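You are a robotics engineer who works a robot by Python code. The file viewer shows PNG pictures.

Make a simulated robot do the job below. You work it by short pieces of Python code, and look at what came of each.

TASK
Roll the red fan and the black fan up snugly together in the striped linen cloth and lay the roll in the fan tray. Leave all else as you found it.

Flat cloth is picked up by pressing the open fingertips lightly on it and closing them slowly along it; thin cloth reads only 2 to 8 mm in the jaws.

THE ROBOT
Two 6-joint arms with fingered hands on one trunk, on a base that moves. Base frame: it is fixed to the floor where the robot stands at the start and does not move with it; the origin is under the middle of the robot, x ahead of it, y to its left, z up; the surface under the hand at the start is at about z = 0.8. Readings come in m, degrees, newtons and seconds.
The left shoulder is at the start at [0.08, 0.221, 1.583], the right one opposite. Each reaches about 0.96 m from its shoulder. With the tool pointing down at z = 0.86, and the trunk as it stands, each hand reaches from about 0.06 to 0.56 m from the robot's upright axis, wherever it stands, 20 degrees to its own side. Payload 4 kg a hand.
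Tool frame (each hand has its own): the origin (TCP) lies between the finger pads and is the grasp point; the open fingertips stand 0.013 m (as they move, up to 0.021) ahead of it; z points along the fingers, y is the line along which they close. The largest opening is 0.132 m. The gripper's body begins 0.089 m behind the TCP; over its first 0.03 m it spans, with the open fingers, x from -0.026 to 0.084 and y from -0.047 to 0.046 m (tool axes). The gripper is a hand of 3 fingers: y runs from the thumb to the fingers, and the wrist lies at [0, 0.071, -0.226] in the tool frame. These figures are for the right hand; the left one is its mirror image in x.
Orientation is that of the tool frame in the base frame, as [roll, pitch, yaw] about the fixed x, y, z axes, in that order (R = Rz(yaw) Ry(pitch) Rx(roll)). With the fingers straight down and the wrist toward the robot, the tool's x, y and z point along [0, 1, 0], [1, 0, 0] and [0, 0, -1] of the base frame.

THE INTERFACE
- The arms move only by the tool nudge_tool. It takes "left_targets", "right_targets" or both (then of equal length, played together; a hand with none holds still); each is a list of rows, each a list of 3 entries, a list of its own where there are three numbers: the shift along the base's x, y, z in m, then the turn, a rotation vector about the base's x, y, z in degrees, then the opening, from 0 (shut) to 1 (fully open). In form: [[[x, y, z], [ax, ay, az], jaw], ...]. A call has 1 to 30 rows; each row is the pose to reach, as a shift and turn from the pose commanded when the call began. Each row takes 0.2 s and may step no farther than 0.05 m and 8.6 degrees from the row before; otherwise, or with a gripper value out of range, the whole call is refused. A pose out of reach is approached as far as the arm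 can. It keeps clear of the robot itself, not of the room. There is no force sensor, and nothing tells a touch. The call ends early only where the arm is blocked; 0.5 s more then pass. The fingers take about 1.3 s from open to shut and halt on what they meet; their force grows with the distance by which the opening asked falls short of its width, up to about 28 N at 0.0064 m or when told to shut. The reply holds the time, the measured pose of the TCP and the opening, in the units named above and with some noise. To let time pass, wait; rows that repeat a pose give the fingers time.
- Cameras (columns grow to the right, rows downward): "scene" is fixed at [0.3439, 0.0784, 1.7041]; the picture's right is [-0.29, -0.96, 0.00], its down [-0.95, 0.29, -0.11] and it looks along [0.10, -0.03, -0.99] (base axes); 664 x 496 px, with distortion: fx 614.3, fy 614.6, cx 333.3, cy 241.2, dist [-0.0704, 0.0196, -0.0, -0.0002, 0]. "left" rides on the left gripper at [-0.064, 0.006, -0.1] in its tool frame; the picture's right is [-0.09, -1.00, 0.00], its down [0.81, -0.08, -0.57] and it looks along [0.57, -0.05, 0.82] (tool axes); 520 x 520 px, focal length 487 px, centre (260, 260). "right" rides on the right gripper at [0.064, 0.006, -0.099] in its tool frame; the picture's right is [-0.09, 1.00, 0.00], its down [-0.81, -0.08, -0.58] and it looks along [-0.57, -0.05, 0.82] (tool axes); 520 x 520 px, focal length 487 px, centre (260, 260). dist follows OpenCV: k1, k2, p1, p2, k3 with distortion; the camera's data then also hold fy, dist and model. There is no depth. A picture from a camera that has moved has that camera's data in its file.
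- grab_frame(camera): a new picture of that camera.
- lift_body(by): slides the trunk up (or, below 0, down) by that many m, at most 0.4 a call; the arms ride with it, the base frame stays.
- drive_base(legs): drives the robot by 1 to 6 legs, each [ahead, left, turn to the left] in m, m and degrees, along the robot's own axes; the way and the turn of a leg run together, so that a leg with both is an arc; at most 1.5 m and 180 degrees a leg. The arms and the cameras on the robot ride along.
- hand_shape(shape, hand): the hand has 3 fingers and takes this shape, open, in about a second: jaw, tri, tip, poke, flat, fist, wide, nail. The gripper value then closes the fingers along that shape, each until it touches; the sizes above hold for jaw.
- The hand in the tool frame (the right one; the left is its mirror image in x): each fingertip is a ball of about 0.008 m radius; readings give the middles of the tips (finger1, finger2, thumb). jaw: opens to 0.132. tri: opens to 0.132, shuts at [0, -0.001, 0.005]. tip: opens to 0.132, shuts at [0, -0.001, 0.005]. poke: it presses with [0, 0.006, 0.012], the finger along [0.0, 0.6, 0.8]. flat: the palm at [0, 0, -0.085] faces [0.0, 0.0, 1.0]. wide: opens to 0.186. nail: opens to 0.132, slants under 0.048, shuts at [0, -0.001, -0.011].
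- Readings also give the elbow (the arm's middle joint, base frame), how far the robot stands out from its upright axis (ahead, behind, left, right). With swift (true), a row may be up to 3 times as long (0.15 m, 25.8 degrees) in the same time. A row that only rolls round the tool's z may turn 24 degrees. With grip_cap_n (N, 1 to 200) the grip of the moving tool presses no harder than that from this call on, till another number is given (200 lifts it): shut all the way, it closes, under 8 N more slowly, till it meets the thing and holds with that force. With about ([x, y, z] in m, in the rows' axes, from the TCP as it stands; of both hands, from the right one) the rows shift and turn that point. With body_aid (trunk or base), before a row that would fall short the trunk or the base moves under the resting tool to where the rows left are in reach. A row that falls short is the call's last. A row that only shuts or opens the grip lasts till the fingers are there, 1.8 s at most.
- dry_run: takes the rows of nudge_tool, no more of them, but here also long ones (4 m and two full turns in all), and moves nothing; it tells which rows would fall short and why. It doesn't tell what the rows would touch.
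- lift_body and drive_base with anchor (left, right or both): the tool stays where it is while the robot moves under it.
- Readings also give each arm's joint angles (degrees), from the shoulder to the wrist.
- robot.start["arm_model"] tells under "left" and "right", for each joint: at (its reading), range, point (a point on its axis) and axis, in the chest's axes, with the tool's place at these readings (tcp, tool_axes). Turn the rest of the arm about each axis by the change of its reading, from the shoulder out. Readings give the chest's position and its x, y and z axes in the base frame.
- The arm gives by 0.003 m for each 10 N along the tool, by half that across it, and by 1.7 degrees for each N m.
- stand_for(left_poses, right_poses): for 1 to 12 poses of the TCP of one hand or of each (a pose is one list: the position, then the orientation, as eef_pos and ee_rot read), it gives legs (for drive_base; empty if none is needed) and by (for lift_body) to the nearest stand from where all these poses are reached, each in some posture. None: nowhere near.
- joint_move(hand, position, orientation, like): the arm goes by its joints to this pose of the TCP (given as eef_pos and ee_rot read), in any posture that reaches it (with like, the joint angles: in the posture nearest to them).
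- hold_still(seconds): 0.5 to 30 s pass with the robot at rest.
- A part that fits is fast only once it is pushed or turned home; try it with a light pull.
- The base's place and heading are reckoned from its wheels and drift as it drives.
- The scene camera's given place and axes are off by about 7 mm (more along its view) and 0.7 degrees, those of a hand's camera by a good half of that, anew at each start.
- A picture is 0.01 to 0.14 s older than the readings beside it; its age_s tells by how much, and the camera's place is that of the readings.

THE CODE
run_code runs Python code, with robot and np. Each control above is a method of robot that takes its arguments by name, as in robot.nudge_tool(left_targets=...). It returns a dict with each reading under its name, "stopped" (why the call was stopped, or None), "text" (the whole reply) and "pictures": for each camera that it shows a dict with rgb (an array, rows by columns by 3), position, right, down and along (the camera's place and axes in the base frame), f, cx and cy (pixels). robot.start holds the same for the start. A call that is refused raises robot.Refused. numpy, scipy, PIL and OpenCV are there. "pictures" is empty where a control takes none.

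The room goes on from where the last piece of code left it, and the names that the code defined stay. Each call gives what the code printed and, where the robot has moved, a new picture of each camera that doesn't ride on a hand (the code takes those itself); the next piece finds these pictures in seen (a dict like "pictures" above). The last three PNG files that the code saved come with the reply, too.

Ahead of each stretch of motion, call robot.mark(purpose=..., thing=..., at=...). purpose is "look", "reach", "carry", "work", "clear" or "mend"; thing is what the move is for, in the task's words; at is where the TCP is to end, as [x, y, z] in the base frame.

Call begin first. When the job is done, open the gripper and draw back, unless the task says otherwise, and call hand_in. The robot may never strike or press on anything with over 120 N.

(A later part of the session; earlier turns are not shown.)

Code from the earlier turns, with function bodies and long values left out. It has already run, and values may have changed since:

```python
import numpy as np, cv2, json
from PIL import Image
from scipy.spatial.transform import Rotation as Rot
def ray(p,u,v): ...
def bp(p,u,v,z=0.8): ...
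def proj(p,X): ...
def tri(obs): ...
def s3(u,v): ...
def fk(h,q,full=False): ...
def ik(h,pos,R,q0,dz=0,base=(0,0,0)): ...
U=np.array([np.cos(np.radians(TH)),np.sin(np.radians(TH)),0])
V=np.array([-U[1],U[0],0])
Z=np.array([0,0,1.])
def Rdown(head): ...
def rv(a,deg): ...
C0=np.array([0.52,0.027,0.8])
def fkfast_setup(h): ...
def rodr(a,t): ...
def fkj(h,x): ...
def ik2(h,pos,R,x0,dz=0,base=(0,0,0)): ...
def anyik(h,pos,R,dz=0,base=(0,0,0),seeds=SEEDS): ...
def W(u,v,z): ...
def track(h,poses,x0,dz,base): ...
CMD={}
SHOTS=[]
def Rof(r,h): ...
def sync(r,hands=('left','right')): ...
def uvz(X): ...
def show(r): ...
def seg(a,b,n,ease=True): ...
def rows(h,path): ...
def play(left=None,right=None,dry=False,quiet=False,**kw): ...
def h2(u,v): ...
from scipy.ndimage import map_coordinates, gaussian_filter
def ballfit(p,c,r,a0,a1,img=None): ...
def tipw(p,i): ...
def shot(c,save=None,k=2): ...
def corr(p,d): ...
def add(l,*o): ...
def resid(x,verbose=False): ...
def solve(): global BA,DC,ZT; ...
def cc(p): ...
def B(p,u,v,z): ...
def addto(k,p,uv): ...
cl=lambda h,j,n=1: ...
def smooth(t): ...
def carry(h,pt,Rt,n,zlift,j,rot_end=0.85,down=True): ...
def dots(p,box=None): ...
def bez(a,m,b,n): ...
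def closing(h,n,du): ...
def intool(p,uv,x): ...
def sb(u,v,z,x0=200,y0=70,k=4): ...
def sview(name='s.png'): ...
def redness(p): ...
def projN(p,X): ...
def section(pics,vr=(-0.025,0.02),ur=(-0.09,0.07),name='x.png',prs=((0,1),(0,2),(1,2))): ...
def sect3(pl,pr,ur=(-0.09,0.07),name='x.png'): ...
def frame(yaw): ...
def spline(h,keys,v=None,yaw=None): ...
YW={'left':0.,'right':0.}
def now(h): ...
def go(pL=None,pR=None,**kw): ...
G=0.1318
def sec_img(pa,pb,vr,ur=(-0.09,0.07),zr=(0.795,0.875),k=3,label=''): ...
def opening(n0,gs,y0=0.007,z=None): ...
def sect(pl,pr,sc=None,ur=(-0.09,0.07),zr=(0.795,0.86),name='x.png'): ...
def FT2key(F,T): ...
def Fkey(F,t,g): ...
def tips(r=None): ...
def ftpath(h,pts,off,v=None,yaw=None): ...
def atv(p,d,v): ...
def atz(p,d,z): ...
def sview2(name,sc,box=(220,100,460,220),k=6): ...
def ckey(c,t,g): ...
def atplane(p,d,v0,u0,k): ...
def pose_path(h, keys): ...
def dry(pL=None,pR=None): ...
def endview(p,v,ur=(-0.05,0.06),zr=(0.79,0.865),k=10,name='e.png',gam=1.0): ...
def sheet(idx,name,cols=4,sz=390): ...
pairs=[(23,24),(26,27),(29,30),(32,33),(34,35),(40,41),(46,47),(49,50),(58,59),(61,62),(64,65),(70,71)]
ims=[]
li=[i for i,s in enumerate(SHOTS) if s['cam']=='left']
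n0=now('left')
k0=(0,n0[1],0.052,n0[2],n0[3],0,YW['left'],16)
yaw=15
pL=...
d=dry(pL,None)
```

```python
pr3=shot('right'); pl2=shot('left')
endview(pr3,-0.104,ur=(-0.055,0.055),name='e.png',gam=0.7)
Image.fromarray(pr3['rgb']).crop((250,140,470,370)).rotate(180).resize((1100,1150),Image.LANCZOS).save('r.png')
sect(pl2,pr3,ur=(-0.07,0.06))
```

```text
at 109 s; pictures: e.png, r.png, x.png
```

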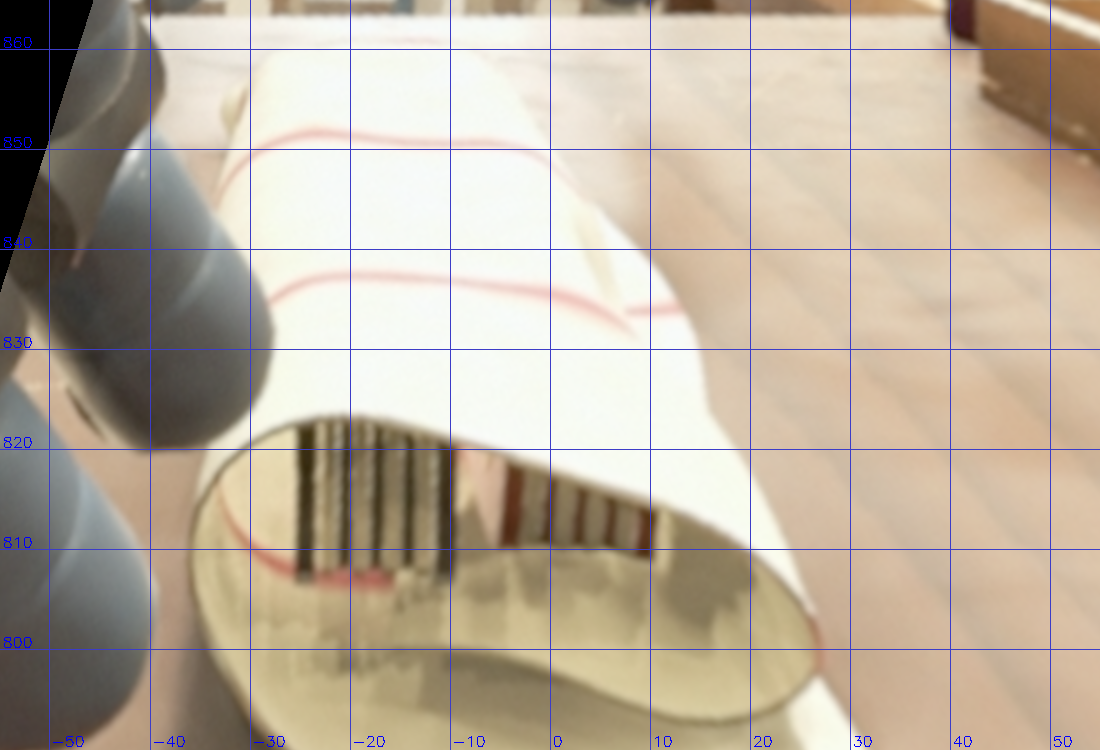

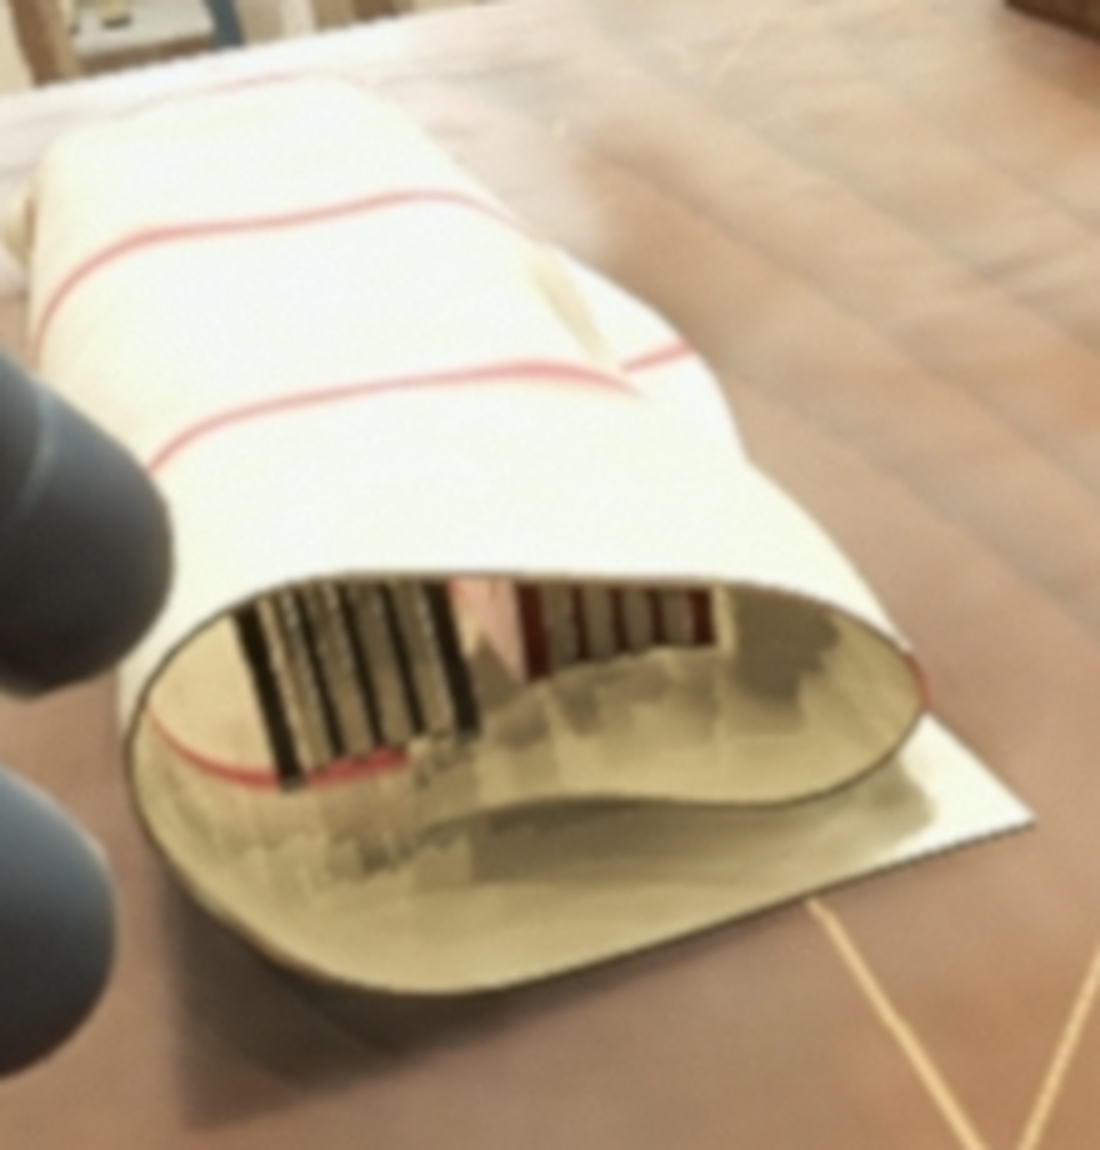

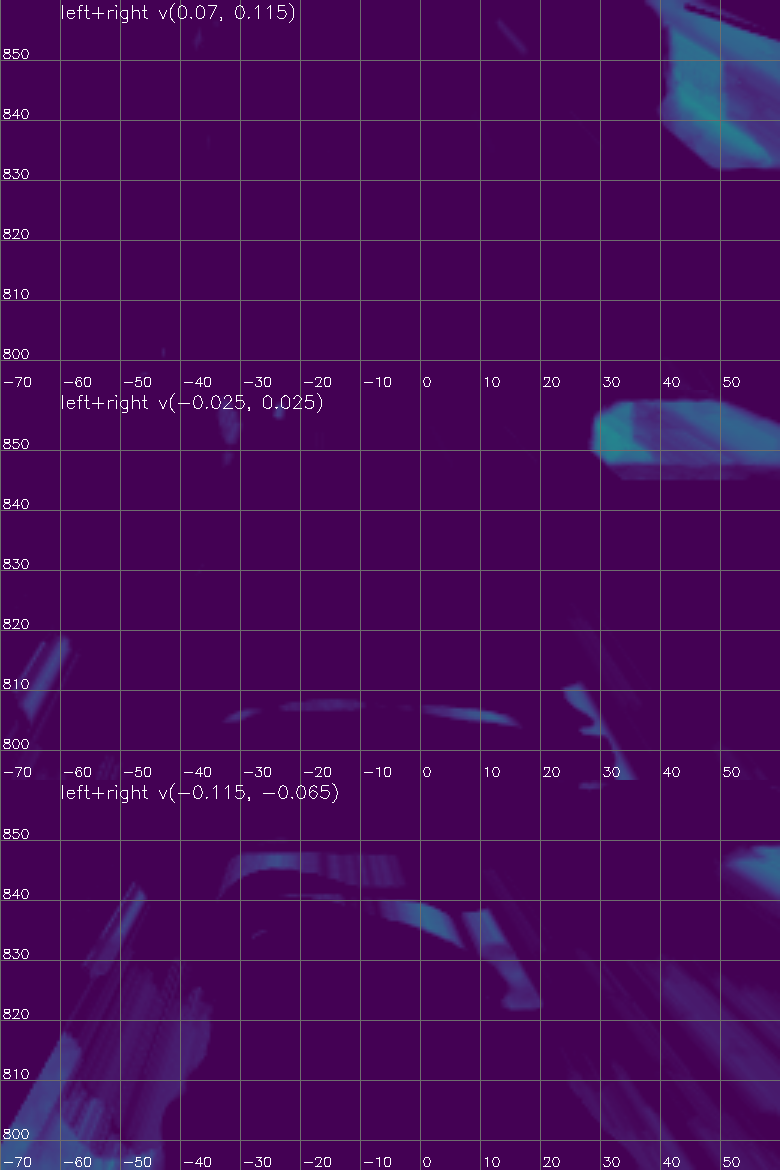

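```python
sc=SHOTS[[i for i,s in enumerate(SHOTS) if s['cam']=='scene'][-1]]
for nm,pts in (('L',[(300,393,.803),(303,425,.82),(316,480,.832),(330,525,.83),(338,553,.815)]),('M',[(533,340,.803),(540,372,.82),(556,430,.831),(570,490,.83),(576,520,.815)]),('R',[(778,345,.82),(795,375,.83),(805,430,.833),(809,475,.818)])):
    print(nm,[np.round(1000*sb(*p),1).tolist() for p in pts])
print('near outline',[np.round(1000*sb(*p,0.812),1).tolist()[:2] for p in [(222,590),(338,553),(430,535),(500,532),(576,520),(660,505),(720,487),(809,476),(925,457)]])
print('far fold',[np.round(1000*sb(*p,0.815),1).tolist()[:2] for p in [(170,424),(303,415),(420,395),(538,368),(640,370),(720,362),(778,345),(890,315)]])
print('tail edge',[np.round(1000*sb(*p,0.803),1).tolist()[:2] for p in [(170,414),(300,393),(420,363),(533,340),(640,335),(720,336),(762,326),(890,312)]])
print(uvz(cc(pl2)['position']),uvz(cc(pr3)['position']))
def prof(p,v,name):
    us=np.arange(-0.06,0.04,0.0002); zs=np.arange(0.85,0.795,-0.0002); uu,zz=np.meshgrid(us,zs)
    X=np.array([C0[0],C0[1],0])+uu[...,None]*U+v*V+zz[...,None]*Z
    x,y=projN(cc(p),X.reshape(-1,3)); im=np.stack([map_coordinates(p['rgb'][...,c].astype(float),[y,x],order=3).reshape(uu.shape) for c in range(3)],-1)
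    im=(255*(np.clip(im,0,255)/255)**2.5).astype(np.uint8).copy()
    for u in range(-60,40,10): xx=(u+60)*5; cv2.line(im,(xx,0),(xx,400),(60,60,200),1); cv2.putText(im,str(u),(xx+2,270),0,0.4,(0,0,255),1)
    for z in range(800,850,10): yy=(850-z)*5; cv2.line(im,(0,yy),(500,yy),(60,60,200),1); cv2.putText(im,str(z),(2,yy-2),0,0.4,(0,0,255),1)
    cv2.putText(im,name,(200,14),0,0.5,(0,160,0),2); return im
Image.fromarray(np.vstack([np.hstack([prof(pl2,v,f'left cam v={v}'),prof(pr3,v,f'right cam v={v}')]) for v in (0.082,-0.004,-0.093)])).resize((1400,1155),Image.LANCZOS).save('x.png')
```

```text
L [[19.5, 83.3, 803.0], [3.6, 82.0, 820.0], [-19.4, 78.5, 832.0], [-35.7, 75.4, 830.0], [-43.3, 74.8, 815.0]]
M [[29.2, -3.9, 803.0], [12.9, -4.8, 820.0], [-11.3, -7.8, 831.0], [-33.1, -10.2, 830.0], [-41.4, -11.5, 815.0]]
R [[12.8, -91.0, 820.0], [-1.1, -94.5, 830.0], [-21.9, -95.1, 833.0], [-35.3, -96.3, 818.0]]
near outline [[-51.3, 118.0], [-42.8, 75.0], [-40.2, 41.3], [-42.0, 16.1], [-40.8, -11.6], [-38.9, -42.3], [-34.9, -64.6], [-34.6, -97.0], [-32.5, -139.6]]
far fold [[10.8, 130.4], [8.4, 82.1], [10.7, 39.2], [15.6, -4.3], [10.6, -40.9], [10.2, -70.0], [14.0, -91.6], [20.4, -133.4]]
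tail edge [[17.3, 131.6], [19.5, 83.3], [25.5, 38.3], [29.2, -3.9], [26.4, -43.2], [22.7, -72.3], [24.6, -88.1], [24.5, -135.6]]
[-0.0389  0.2761  0.8834] [-0.0185 -0.287   0.8908]
at 109 s; pictures: x.png
```

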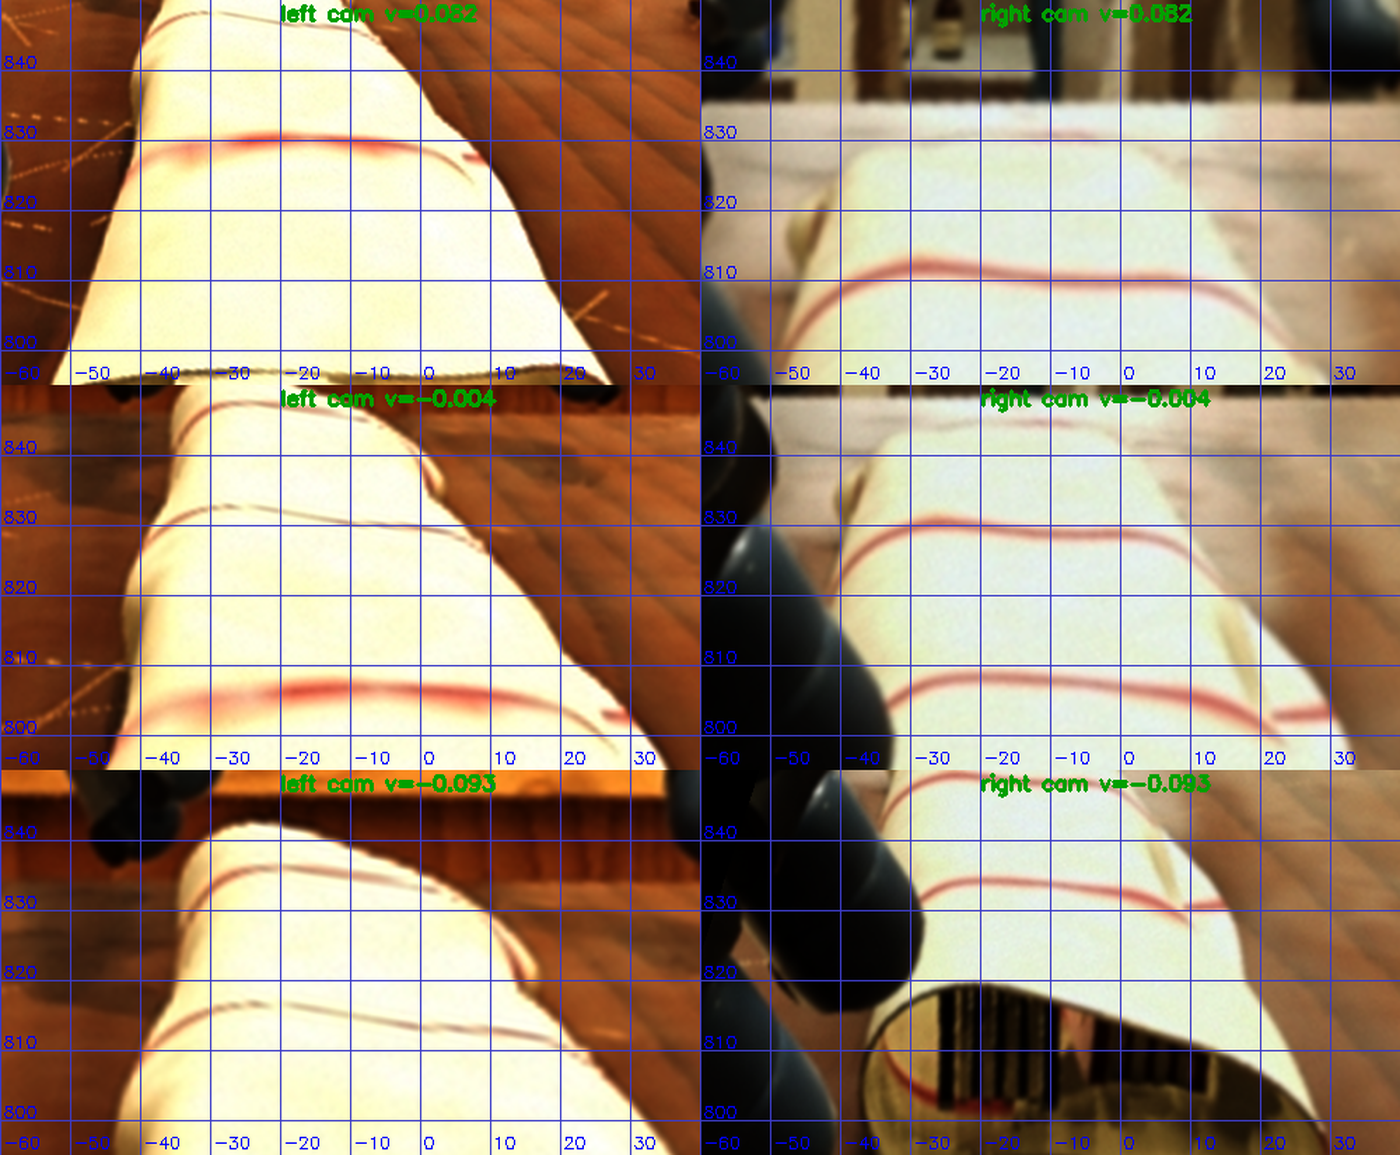

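```python
def tipsof(p,h):
    for x in p:
        g=x[2]*G/2+0.008
        print([np.round(1000*uvz(x[0]+x[1]@np.array(t))).astype(int).tolist() for t in ([0.012,g,0.005],[-0.012,g,0.005],[0,-g,0.004])])
kR=(0,0.012,-0.178,0.838,6,32,-20,90); kL=(0,-0.010,0.168,0.838,4,-36,15,96)
pR=pose_path('right',[kR,(3,-0.001,-0.155,0.846,3,18,-13,90),(7,-0.008,-0.098,0.836,0,2,-1,80),(10,-0.009,-0.075,0.8185,0,0,3,62)])
pL=pose_path('left',[kL,(3,-0.016,0.142,0.846,2,-21,11,94),(7,-0.016,0.075,0.836,0,-3,4,82),(10,-0.0155,0.047,0.8195,0,0,3,64)])
tipsof(pR,'right'); print(); tipsof(pL,'left'); print(dry(pL,pR))
```

```text
[[-47, -166, 836], [-41, -145, 847], [58, -184, 835]]
[[-52, -160, 839], [-46, -139, 848], [54, -176, 838]]
[[-55, -153, 840], [-50, -131, 848], [51, -165, 840]]
[[-57, -144, 839], [-53, -121, 845], [48, -150, 839]]
[[-58, -132, 837], [-55, -108, 841], [46, -132, 838]]
[[-57, -119, 834], [-56, -95, 836], [43, -113, 835]]
[[-56, -109, 831], [-56, -85, 831], [40, -99, 832]]
[[-54, -101, 826], [-54, -77, 827], [37, -88, 827]]
[[-51, -94, 820], [-52, -70, 821], [34, -79, 821]]
[[-47, -89, 814], [-49, -65, 814], [30, -73, 815]]

[[-65, 137, 847], [-69, 157, 835], [42, 171, 836]]
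[[-67, 129, 848], [-72, 150, 838], [39, 162, 839]]
[[-68, 119, 847], [-72, 141, 839], [38, 150, 840]]
[[-68, 106, 845], [-71, 129, 838], [38, 135, 840]]
[[-67, 90, 841], [-70, 113, 836], [36, 114, 838]]
[[-66, 73, 836], [-68, 97, 834], [35, 94, 835]]
[[-64, 59, 832], [-66, 83, 830], [33, 78, 832]]
[[-62, 49, 827], [-63, 73, 826], [31, 67, 828]]
[[-59, 40, 821], [-60, 64, 821], [28, 57, 822]]
[[-55, 33, 814], [-56, 57, 814], [24, 49, 816]]
every row is in reach
at 109 s; pictures: scene
```

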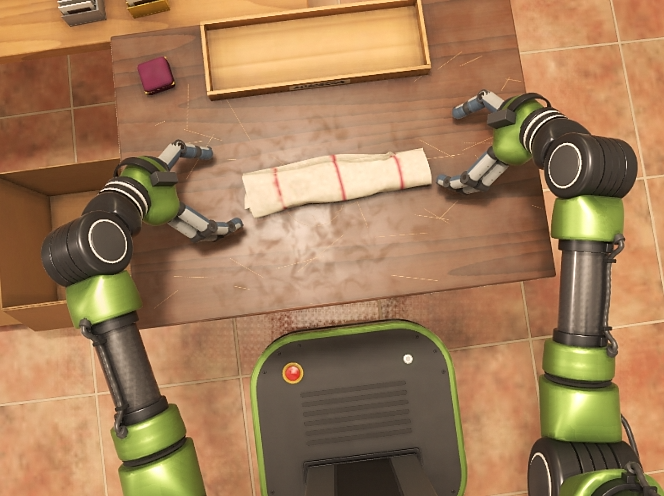

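```python
def K(row,c,v,t,g,yaw=3,lean=0):
    u,z,_,_=ckey(c,t,g); return (row,u,v,z,t,lean,yaw,g)
pR=pose_path('right',[kR,(3,-0.001,-0.155,0.846,3,18,-13,90),(7,-0.008,-0.098,0.836,0,2,-1,80),K(10,(-9,813.5),-0.075,-1,62),K(13,(-9,815),-0.075,-3,44),K(17,(-9,816.8),-0.075,-4.5,26),K(18,(-9,816.8),-0.075,-4.5,26)])
pL=pose_path('left',[kL,(3,-0.016,0.142,0.846,2,-21,11,94),(7,-0.016,0.075,0.836,0,-3,4,82),K(10,(-15.5,814),0.047,-1,64),K(13,(-15.5,816),0.047,-2,46),K(17,(-15.5,818),0.047,-3,26),K(18,(-15.5,818),0.047,-3,26)])
d=dry(pL,pR); print(d)
if d.startswith('every'):
    robot.mark(purpose='reach',thing='fans in the striped linen cloth',at=[float(x) for x in pR[-1][0]])
    r=go(pL,pR,grip_cap_n=8); tips()
    pl=shot('left','l.png'); pr=shot('right','r.png'); sect(pl,pr,ur=(-0.07,0.06))
```

```text
every row is in reach
t 112.8 stopped None chest [0.0413, 0.1118, 1.4033]
  left uvz [-0.016   0.0468  0.8233] err mm [-0.3 -0.2  0.7] rot [-0.3  0.1 -0.1] gap 0.0293 q [-29.8, -4.0, 0.0, 103.4, -24.0, -63.4, -143.3]
  right uvz [-0.0091 -0.0742  0.8198] err mm [ 0.3  0.8 -1.6] rot [0.2 0.1 0.2] gap 0.0307 q [-24.6, -6.4, 0.0, 105.0, -17.6, -57.4, -154.4]
left tips [[-41.0, 57.3, 816.7], [-40.2, 32.9, 815.9], [7.1, 47.9, 820.3]]
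right tips [[-31.8, -87.5, 813.3], [-33.8, -64.0, 813.3], [12.5, -72.5, 818.9]]
at 113 s; pictures: scene, l.png, r.png, x.png
```

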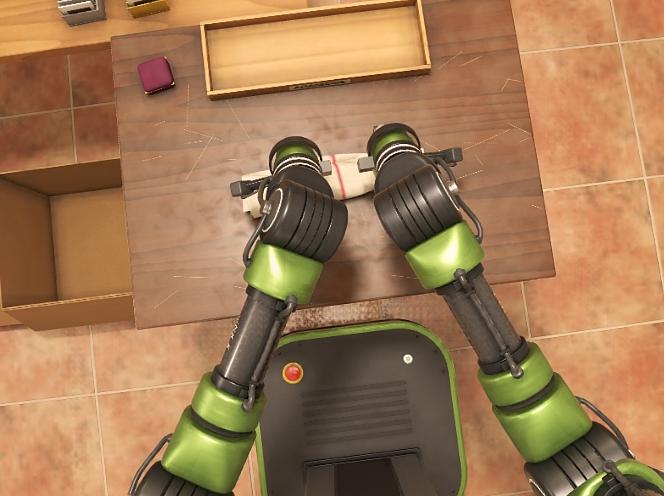

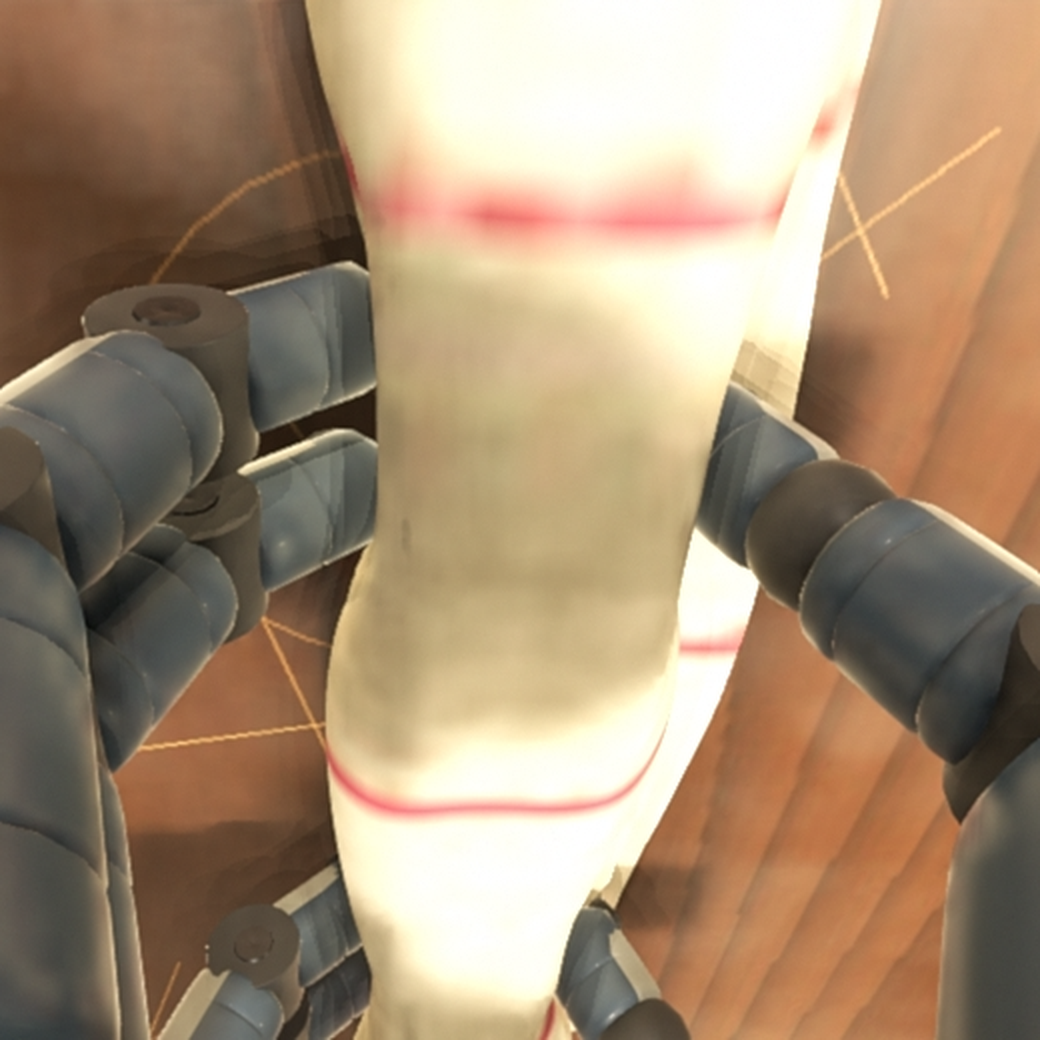

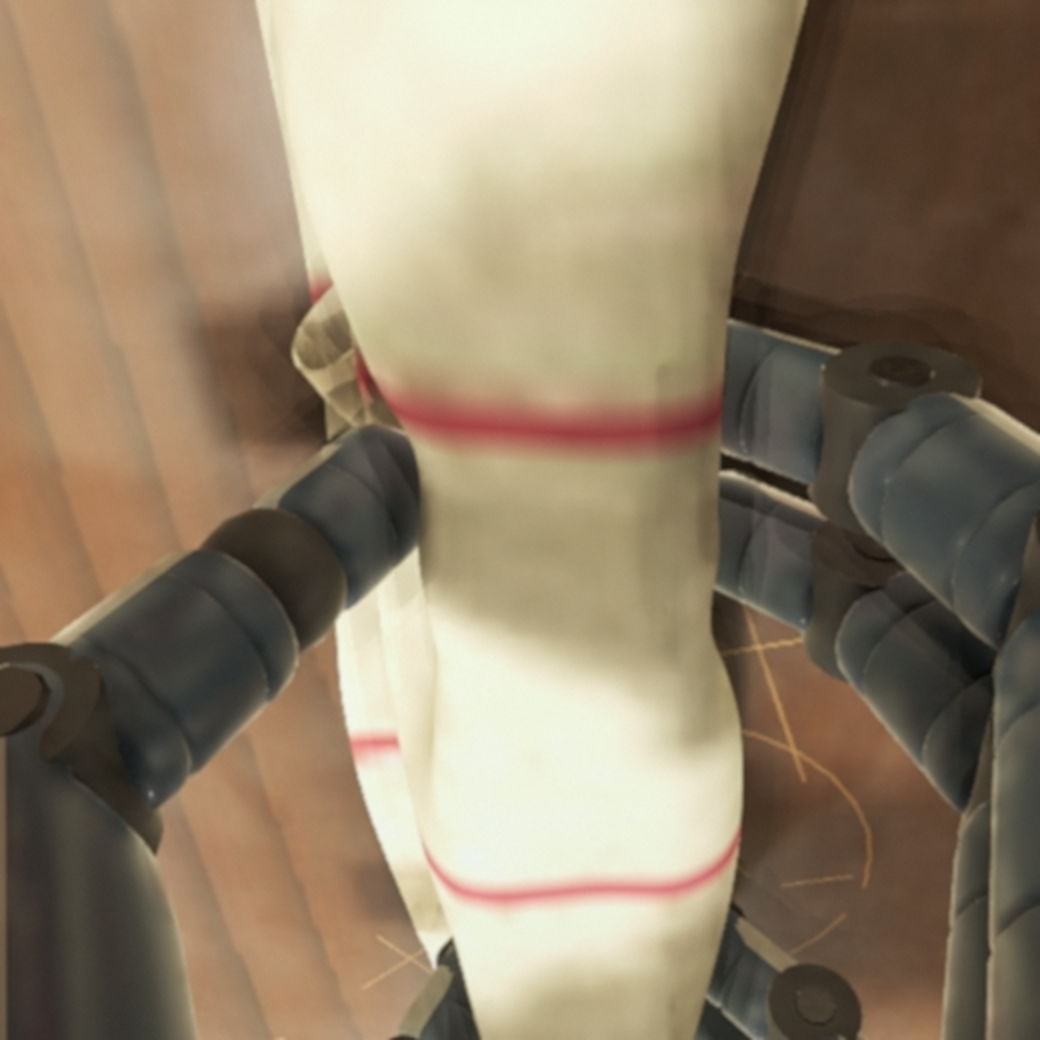

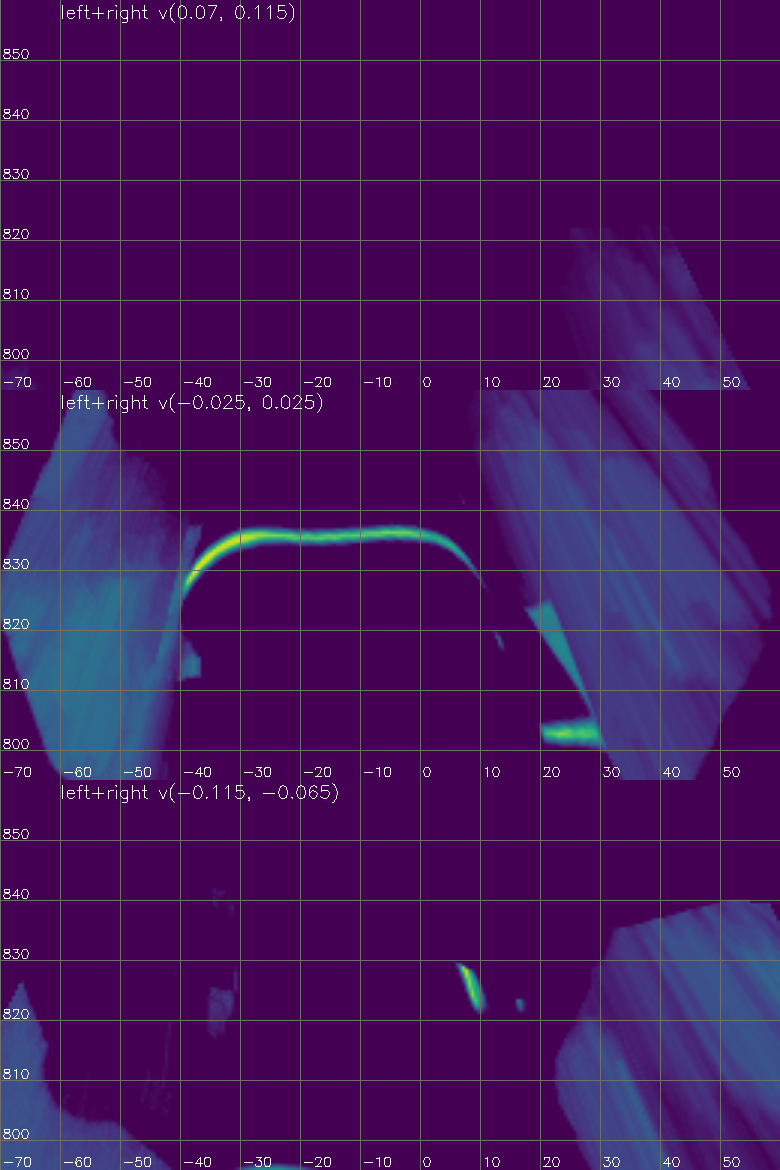

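```python
def cur(h):
    n=now(h); return (0,n[1],uvz(CMD[h][0])[1],n[2],n[3],0,YW[h],n[4]*G*1000)
st=[(4,20,4.5,4.6),(7,37,8.5,10.2),(10,53,12,16.5)]
pR=pose_path('right',[cur('right')]+[K(n,(-9+du,816.8+dz),-0.075,-4.5+th,26) for n,th,du,dz in st])
pL=pose_path('left',[cur('left')]+[K(n,(-15.5+du,818+dz),0.047,-3+th,26) for n,th,du,dz in st])
d=dry(pL,pR); print(d)
if d.startswith('every'):
    robot.mark(purpose='work',thing='fans in the striped linen cloth',at=[float(x) for x in pR[-1][0]])
    r=go(pL,pR); tips()
    pl=shot('left','l.png'); pr=shot('right','r.png'); sect(pl,pr,ur=(-0.07,0.06))
```

```text
every row is in reach
t 115.9 stopped None chest [0.045, 0.1115, 1.4034]
  left uvz [0.0008 0.0465 0.8385] err mm [ 0.8 -0.5  1. ] rot [-0.1 -0.  -0. ] gap 0.0296 q [-17.4, 29.7, 0.0, 57.1, 3.6, -96.0, -159.6]
  right uvz [ 0.0064 -0.074   0.8365] err mm [-0.   1.   0.2] rot [0.1 0.2 0.2] gap 0.0313 q [-16.0, 29.0, 0.0, 58.3, 2.1, -95.6, -166.9]
left tips [[-19.7, 57.2, 854.0], [-19.5, 32.8, 853.8], [12.3, 46.9, 818.2]]
right tips [[-14.1, -87.0, 851.9], [-14.8, -63.9, 851.2], [18.8, -73.4, 816.9]]
at 116 s; pictures: scene, l.png, r.png, x.png
```

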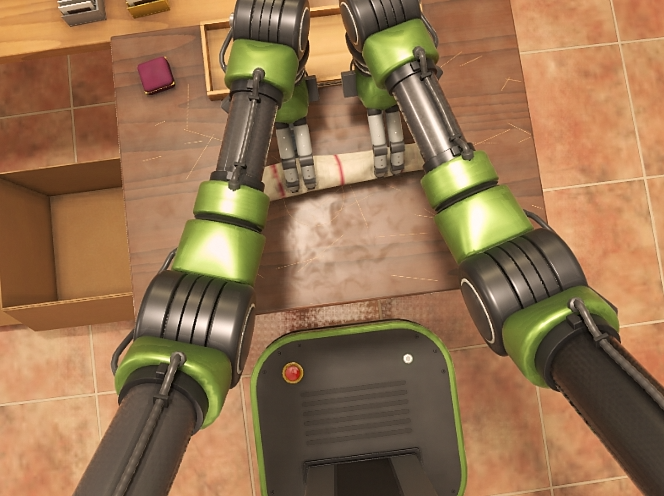

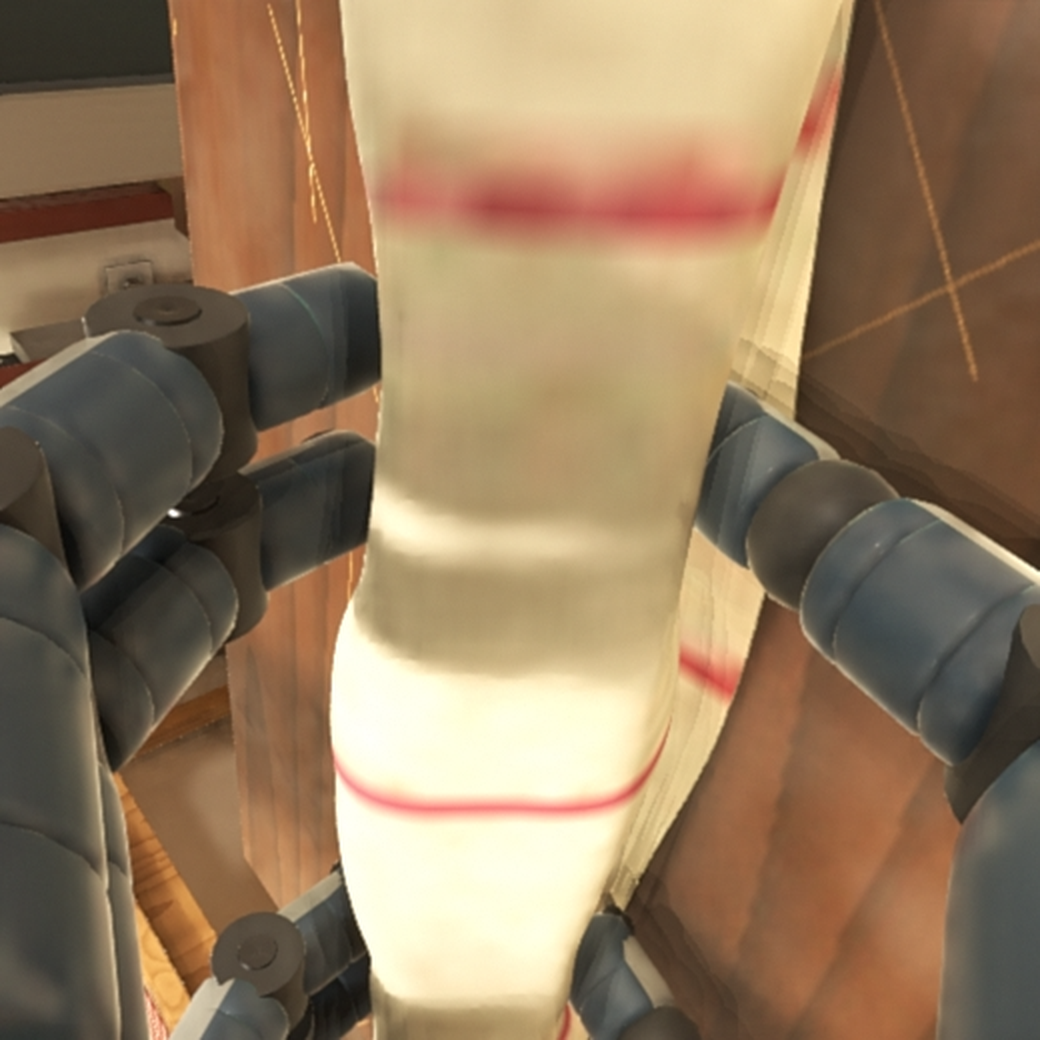

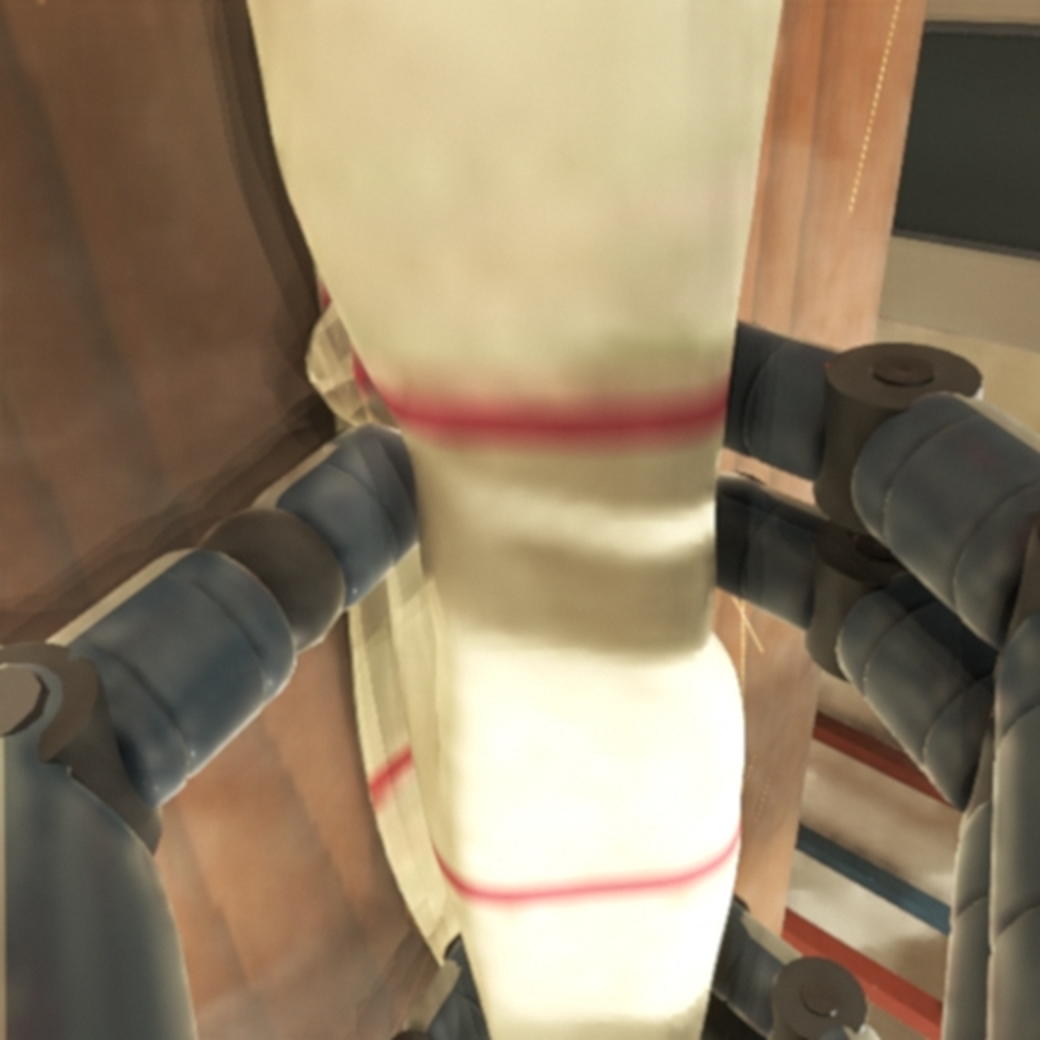

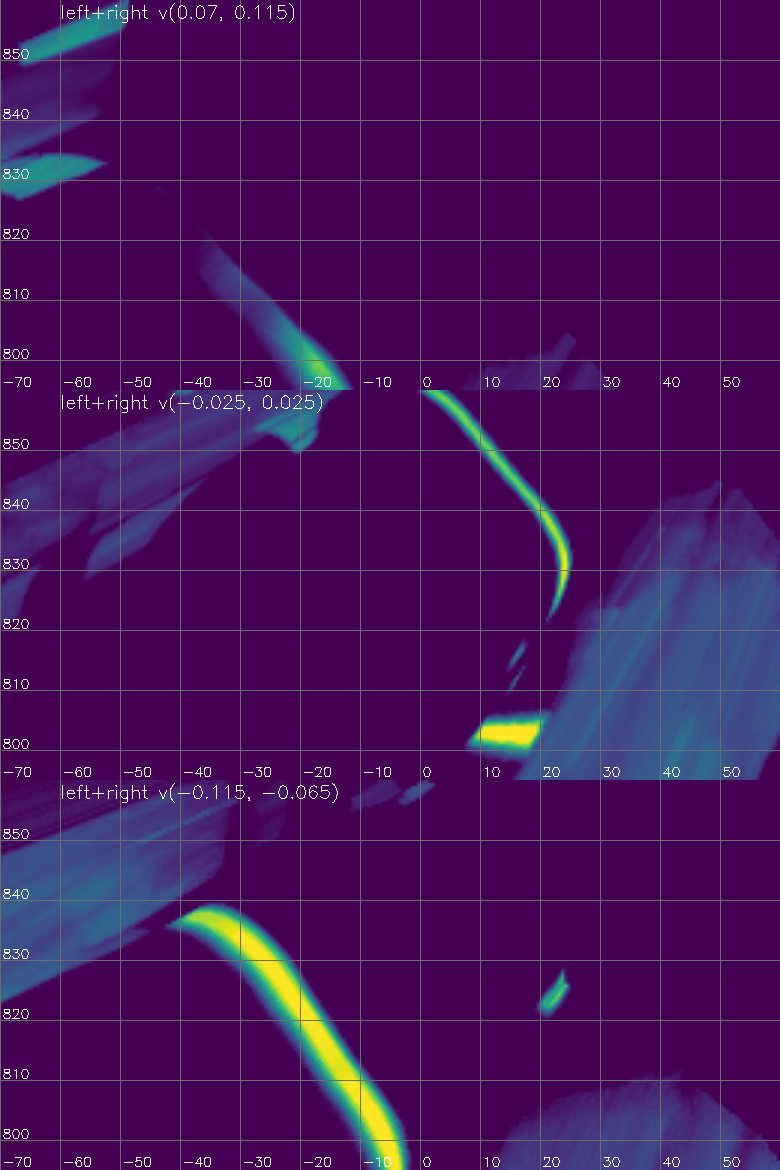

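```python
def FT(row,F,T,v,yaw=3):
    u,z,t,j=FT2key((F[0]*1e-3,F[1]*1e-3),(T[0]*1e-3,T[1]*1e-3)); return (row,u,v,z,t,0,yaw,j*G*1000)
keys=[cur('right'),FT(2,(-19,862),(25,816.5),-0.075),FT(4,(-27,871),(38,820),-0.075),FT(7,(-42,858),(43,836),-0.076),FT(10,(-46,835),(39,857),-0.076),FT(13,(-37,817),(27,863),-0.075),
      K(15,(-3,838),-0.075,-37,40),K(18,(-1.4,839),-0.075,-37,17),K(19,(-1.4,839),-0.075,-37,17)]
for k in keys: print(np.round(k,3))
pR=pose_path('right',keys); tipsof(pR,'right')
d=dry(None,pR); print(d)
```

```text
[ 0.     0.006 -0.075  0.836 48.5    0.     3.    26.   ]
[ 2.     0.006 -0.075  0.843 47.047  0.     3.    46.295]
[ 4.     0.008 -0.075  0.849 38.95   0.     3.    65.62 ]
[ 7.     0.001 -0.076  0.852 15.294  0.     3.    70.801]
[ 10.     -0.005  -0.076   0.85  -13.728   0.      3.     70.801]
[ 13.     -0.008  -0.075   0.843 -34.834   0.      3.     61.816]
[ 15.     -0.006  -0.075   0.842 -37.      0.      3.     40.   ]
[ 18.     -0.004  -0.075   0.843 -37.      0.      3.     17.   ]
[ 19.     -0.004  -0.075   0.843 -37.      0.      3.     17.   ]
[[-14, -88, 856], [-16, -64, 856], [21, -74, 817]]
[[-18, -88, 862], [-19, -64, 862], [24, -74, 817]]
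[[-22, -89, 869], [-24, -65, 869], [31, -74, 818]]
[[-26, -89, 871], [-27, -65, 871], [37, -73, 821]]
[[-31, -89, 869], [-32, -65, 869], [40, -74, 825]]
[[-37, -90, 864], [-38, -66, 864], [42, -74, 830]]
[[-41, -90, 858], [-43, -66, 858], [42, -74, 836]]
[[-44, -90, 851], [-45, -66, 851], [42, -74, 843]]
[[-46, -90, 843], [-47, -66, 843], [40, -74, 850]]
[[-45, -90, 835], [-47, -66, 835], [38, -74, 857]]
[[-43, -90, 828], [-45, -66, 828], [35, -74, 861]]
[[-40, -89, 821], [-41, -65, 821], [30, -73, 863]]
[[-36, -89, 817], [-38, -65, 817], [26, -73, 862]]
[[-31, -88, 818], [-32, -64, 818], [23, -73, 859]]
[[-24, -88, 821], [-26, -64, 821], [19, -74, 855]]
[[-20, -88, 824], [-21, -64, 824], [16, -74, 853]]
[[-16, -88, 827], [-17, -64, 827], [13, -74, 850]]
[[-14, -88, 829], [-15, -64, 829], [11, -74, 849]]
[[-14, -88, 829], [-15, -64, 829], [11, -74, 849]]
every row is in reach
at 120 s; pictures: scene
```

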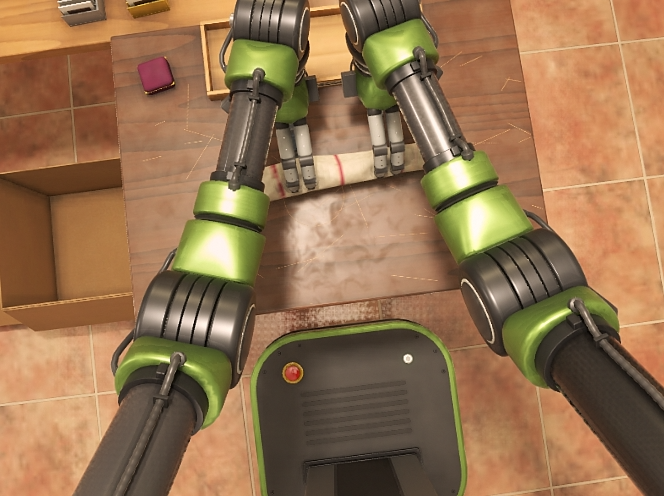

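```python
def maxstep(h,p):
    q=[CMD[h]]+p
    return max(np.degrees(np.linalg.norm(Rot.from_matrix(b[1]@a[1].T).as_rotvec())) for a,b in zip(q,q[1:])), max(np.linalg.norm(b[0]-a[0]) for a,b in zip(q,q[1:]))
keys=[cur('right'),FT(2,(-19,862),(25,816.5),-0.075),FT(4,(-27,871),(38,820),-0.075),FT(7,(-42,859),(43,835),-0.076),FT(11,(-46,834),(39,858),-0.076),FT(14,(-36,816.5),(25,861.5),-0.075)]
pR=pose_path('right',keys); print(maxstep('right',pR))
if maxstep('right',pR)[0]<8.55:
    robot.mark(purpose='reach',thing='black fan in the striped linen cloth',at=[float(x) for x in pR[-1][0]])
    r=go(None,pR); tips()
    pl=shot('left','l.png'); pr=shot('right','r.png'); sect(pl,pr,ur=(-0.07,0.06),zr=(0.80,0.87))
```

```text
(np.float64(8.07981890522671), np.float64(0.003952318944548816))
t 123.3 stopped None chest [0.0412, 0.1105, 1.4032]
  left uvz [0.0009 0.046  0.8385] err mm [ 0.8 -1.   1. ] rot [-0.1 -0.1  0. ] gap 0.0265 q [-17.4, 29.9, 0.0, 56.5, 3.5, -95.7, -159.6]
  right uvz [-0.0079 -0.0746  0.8417] err mm [ 0.7  0.4 -0.8] rot [ 0.1 -0.1  0.2] gap 0.0576 q [-33.3, -19.6, 0.0, 107.0, -66.8, -32.1, -108.6]
left tips [[-16.5, 57.0, 850.5], [-15.5, 32.9, 852.1], [12.3, 47.3, 819.4]]
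right tips [[-34.2, -88.3, 816.3], [-36.3, -63.4, 816.4], [25.1, -73.4, 860.5]]
at 123 s; pictures: scene, l.png, r.png, x.png
```

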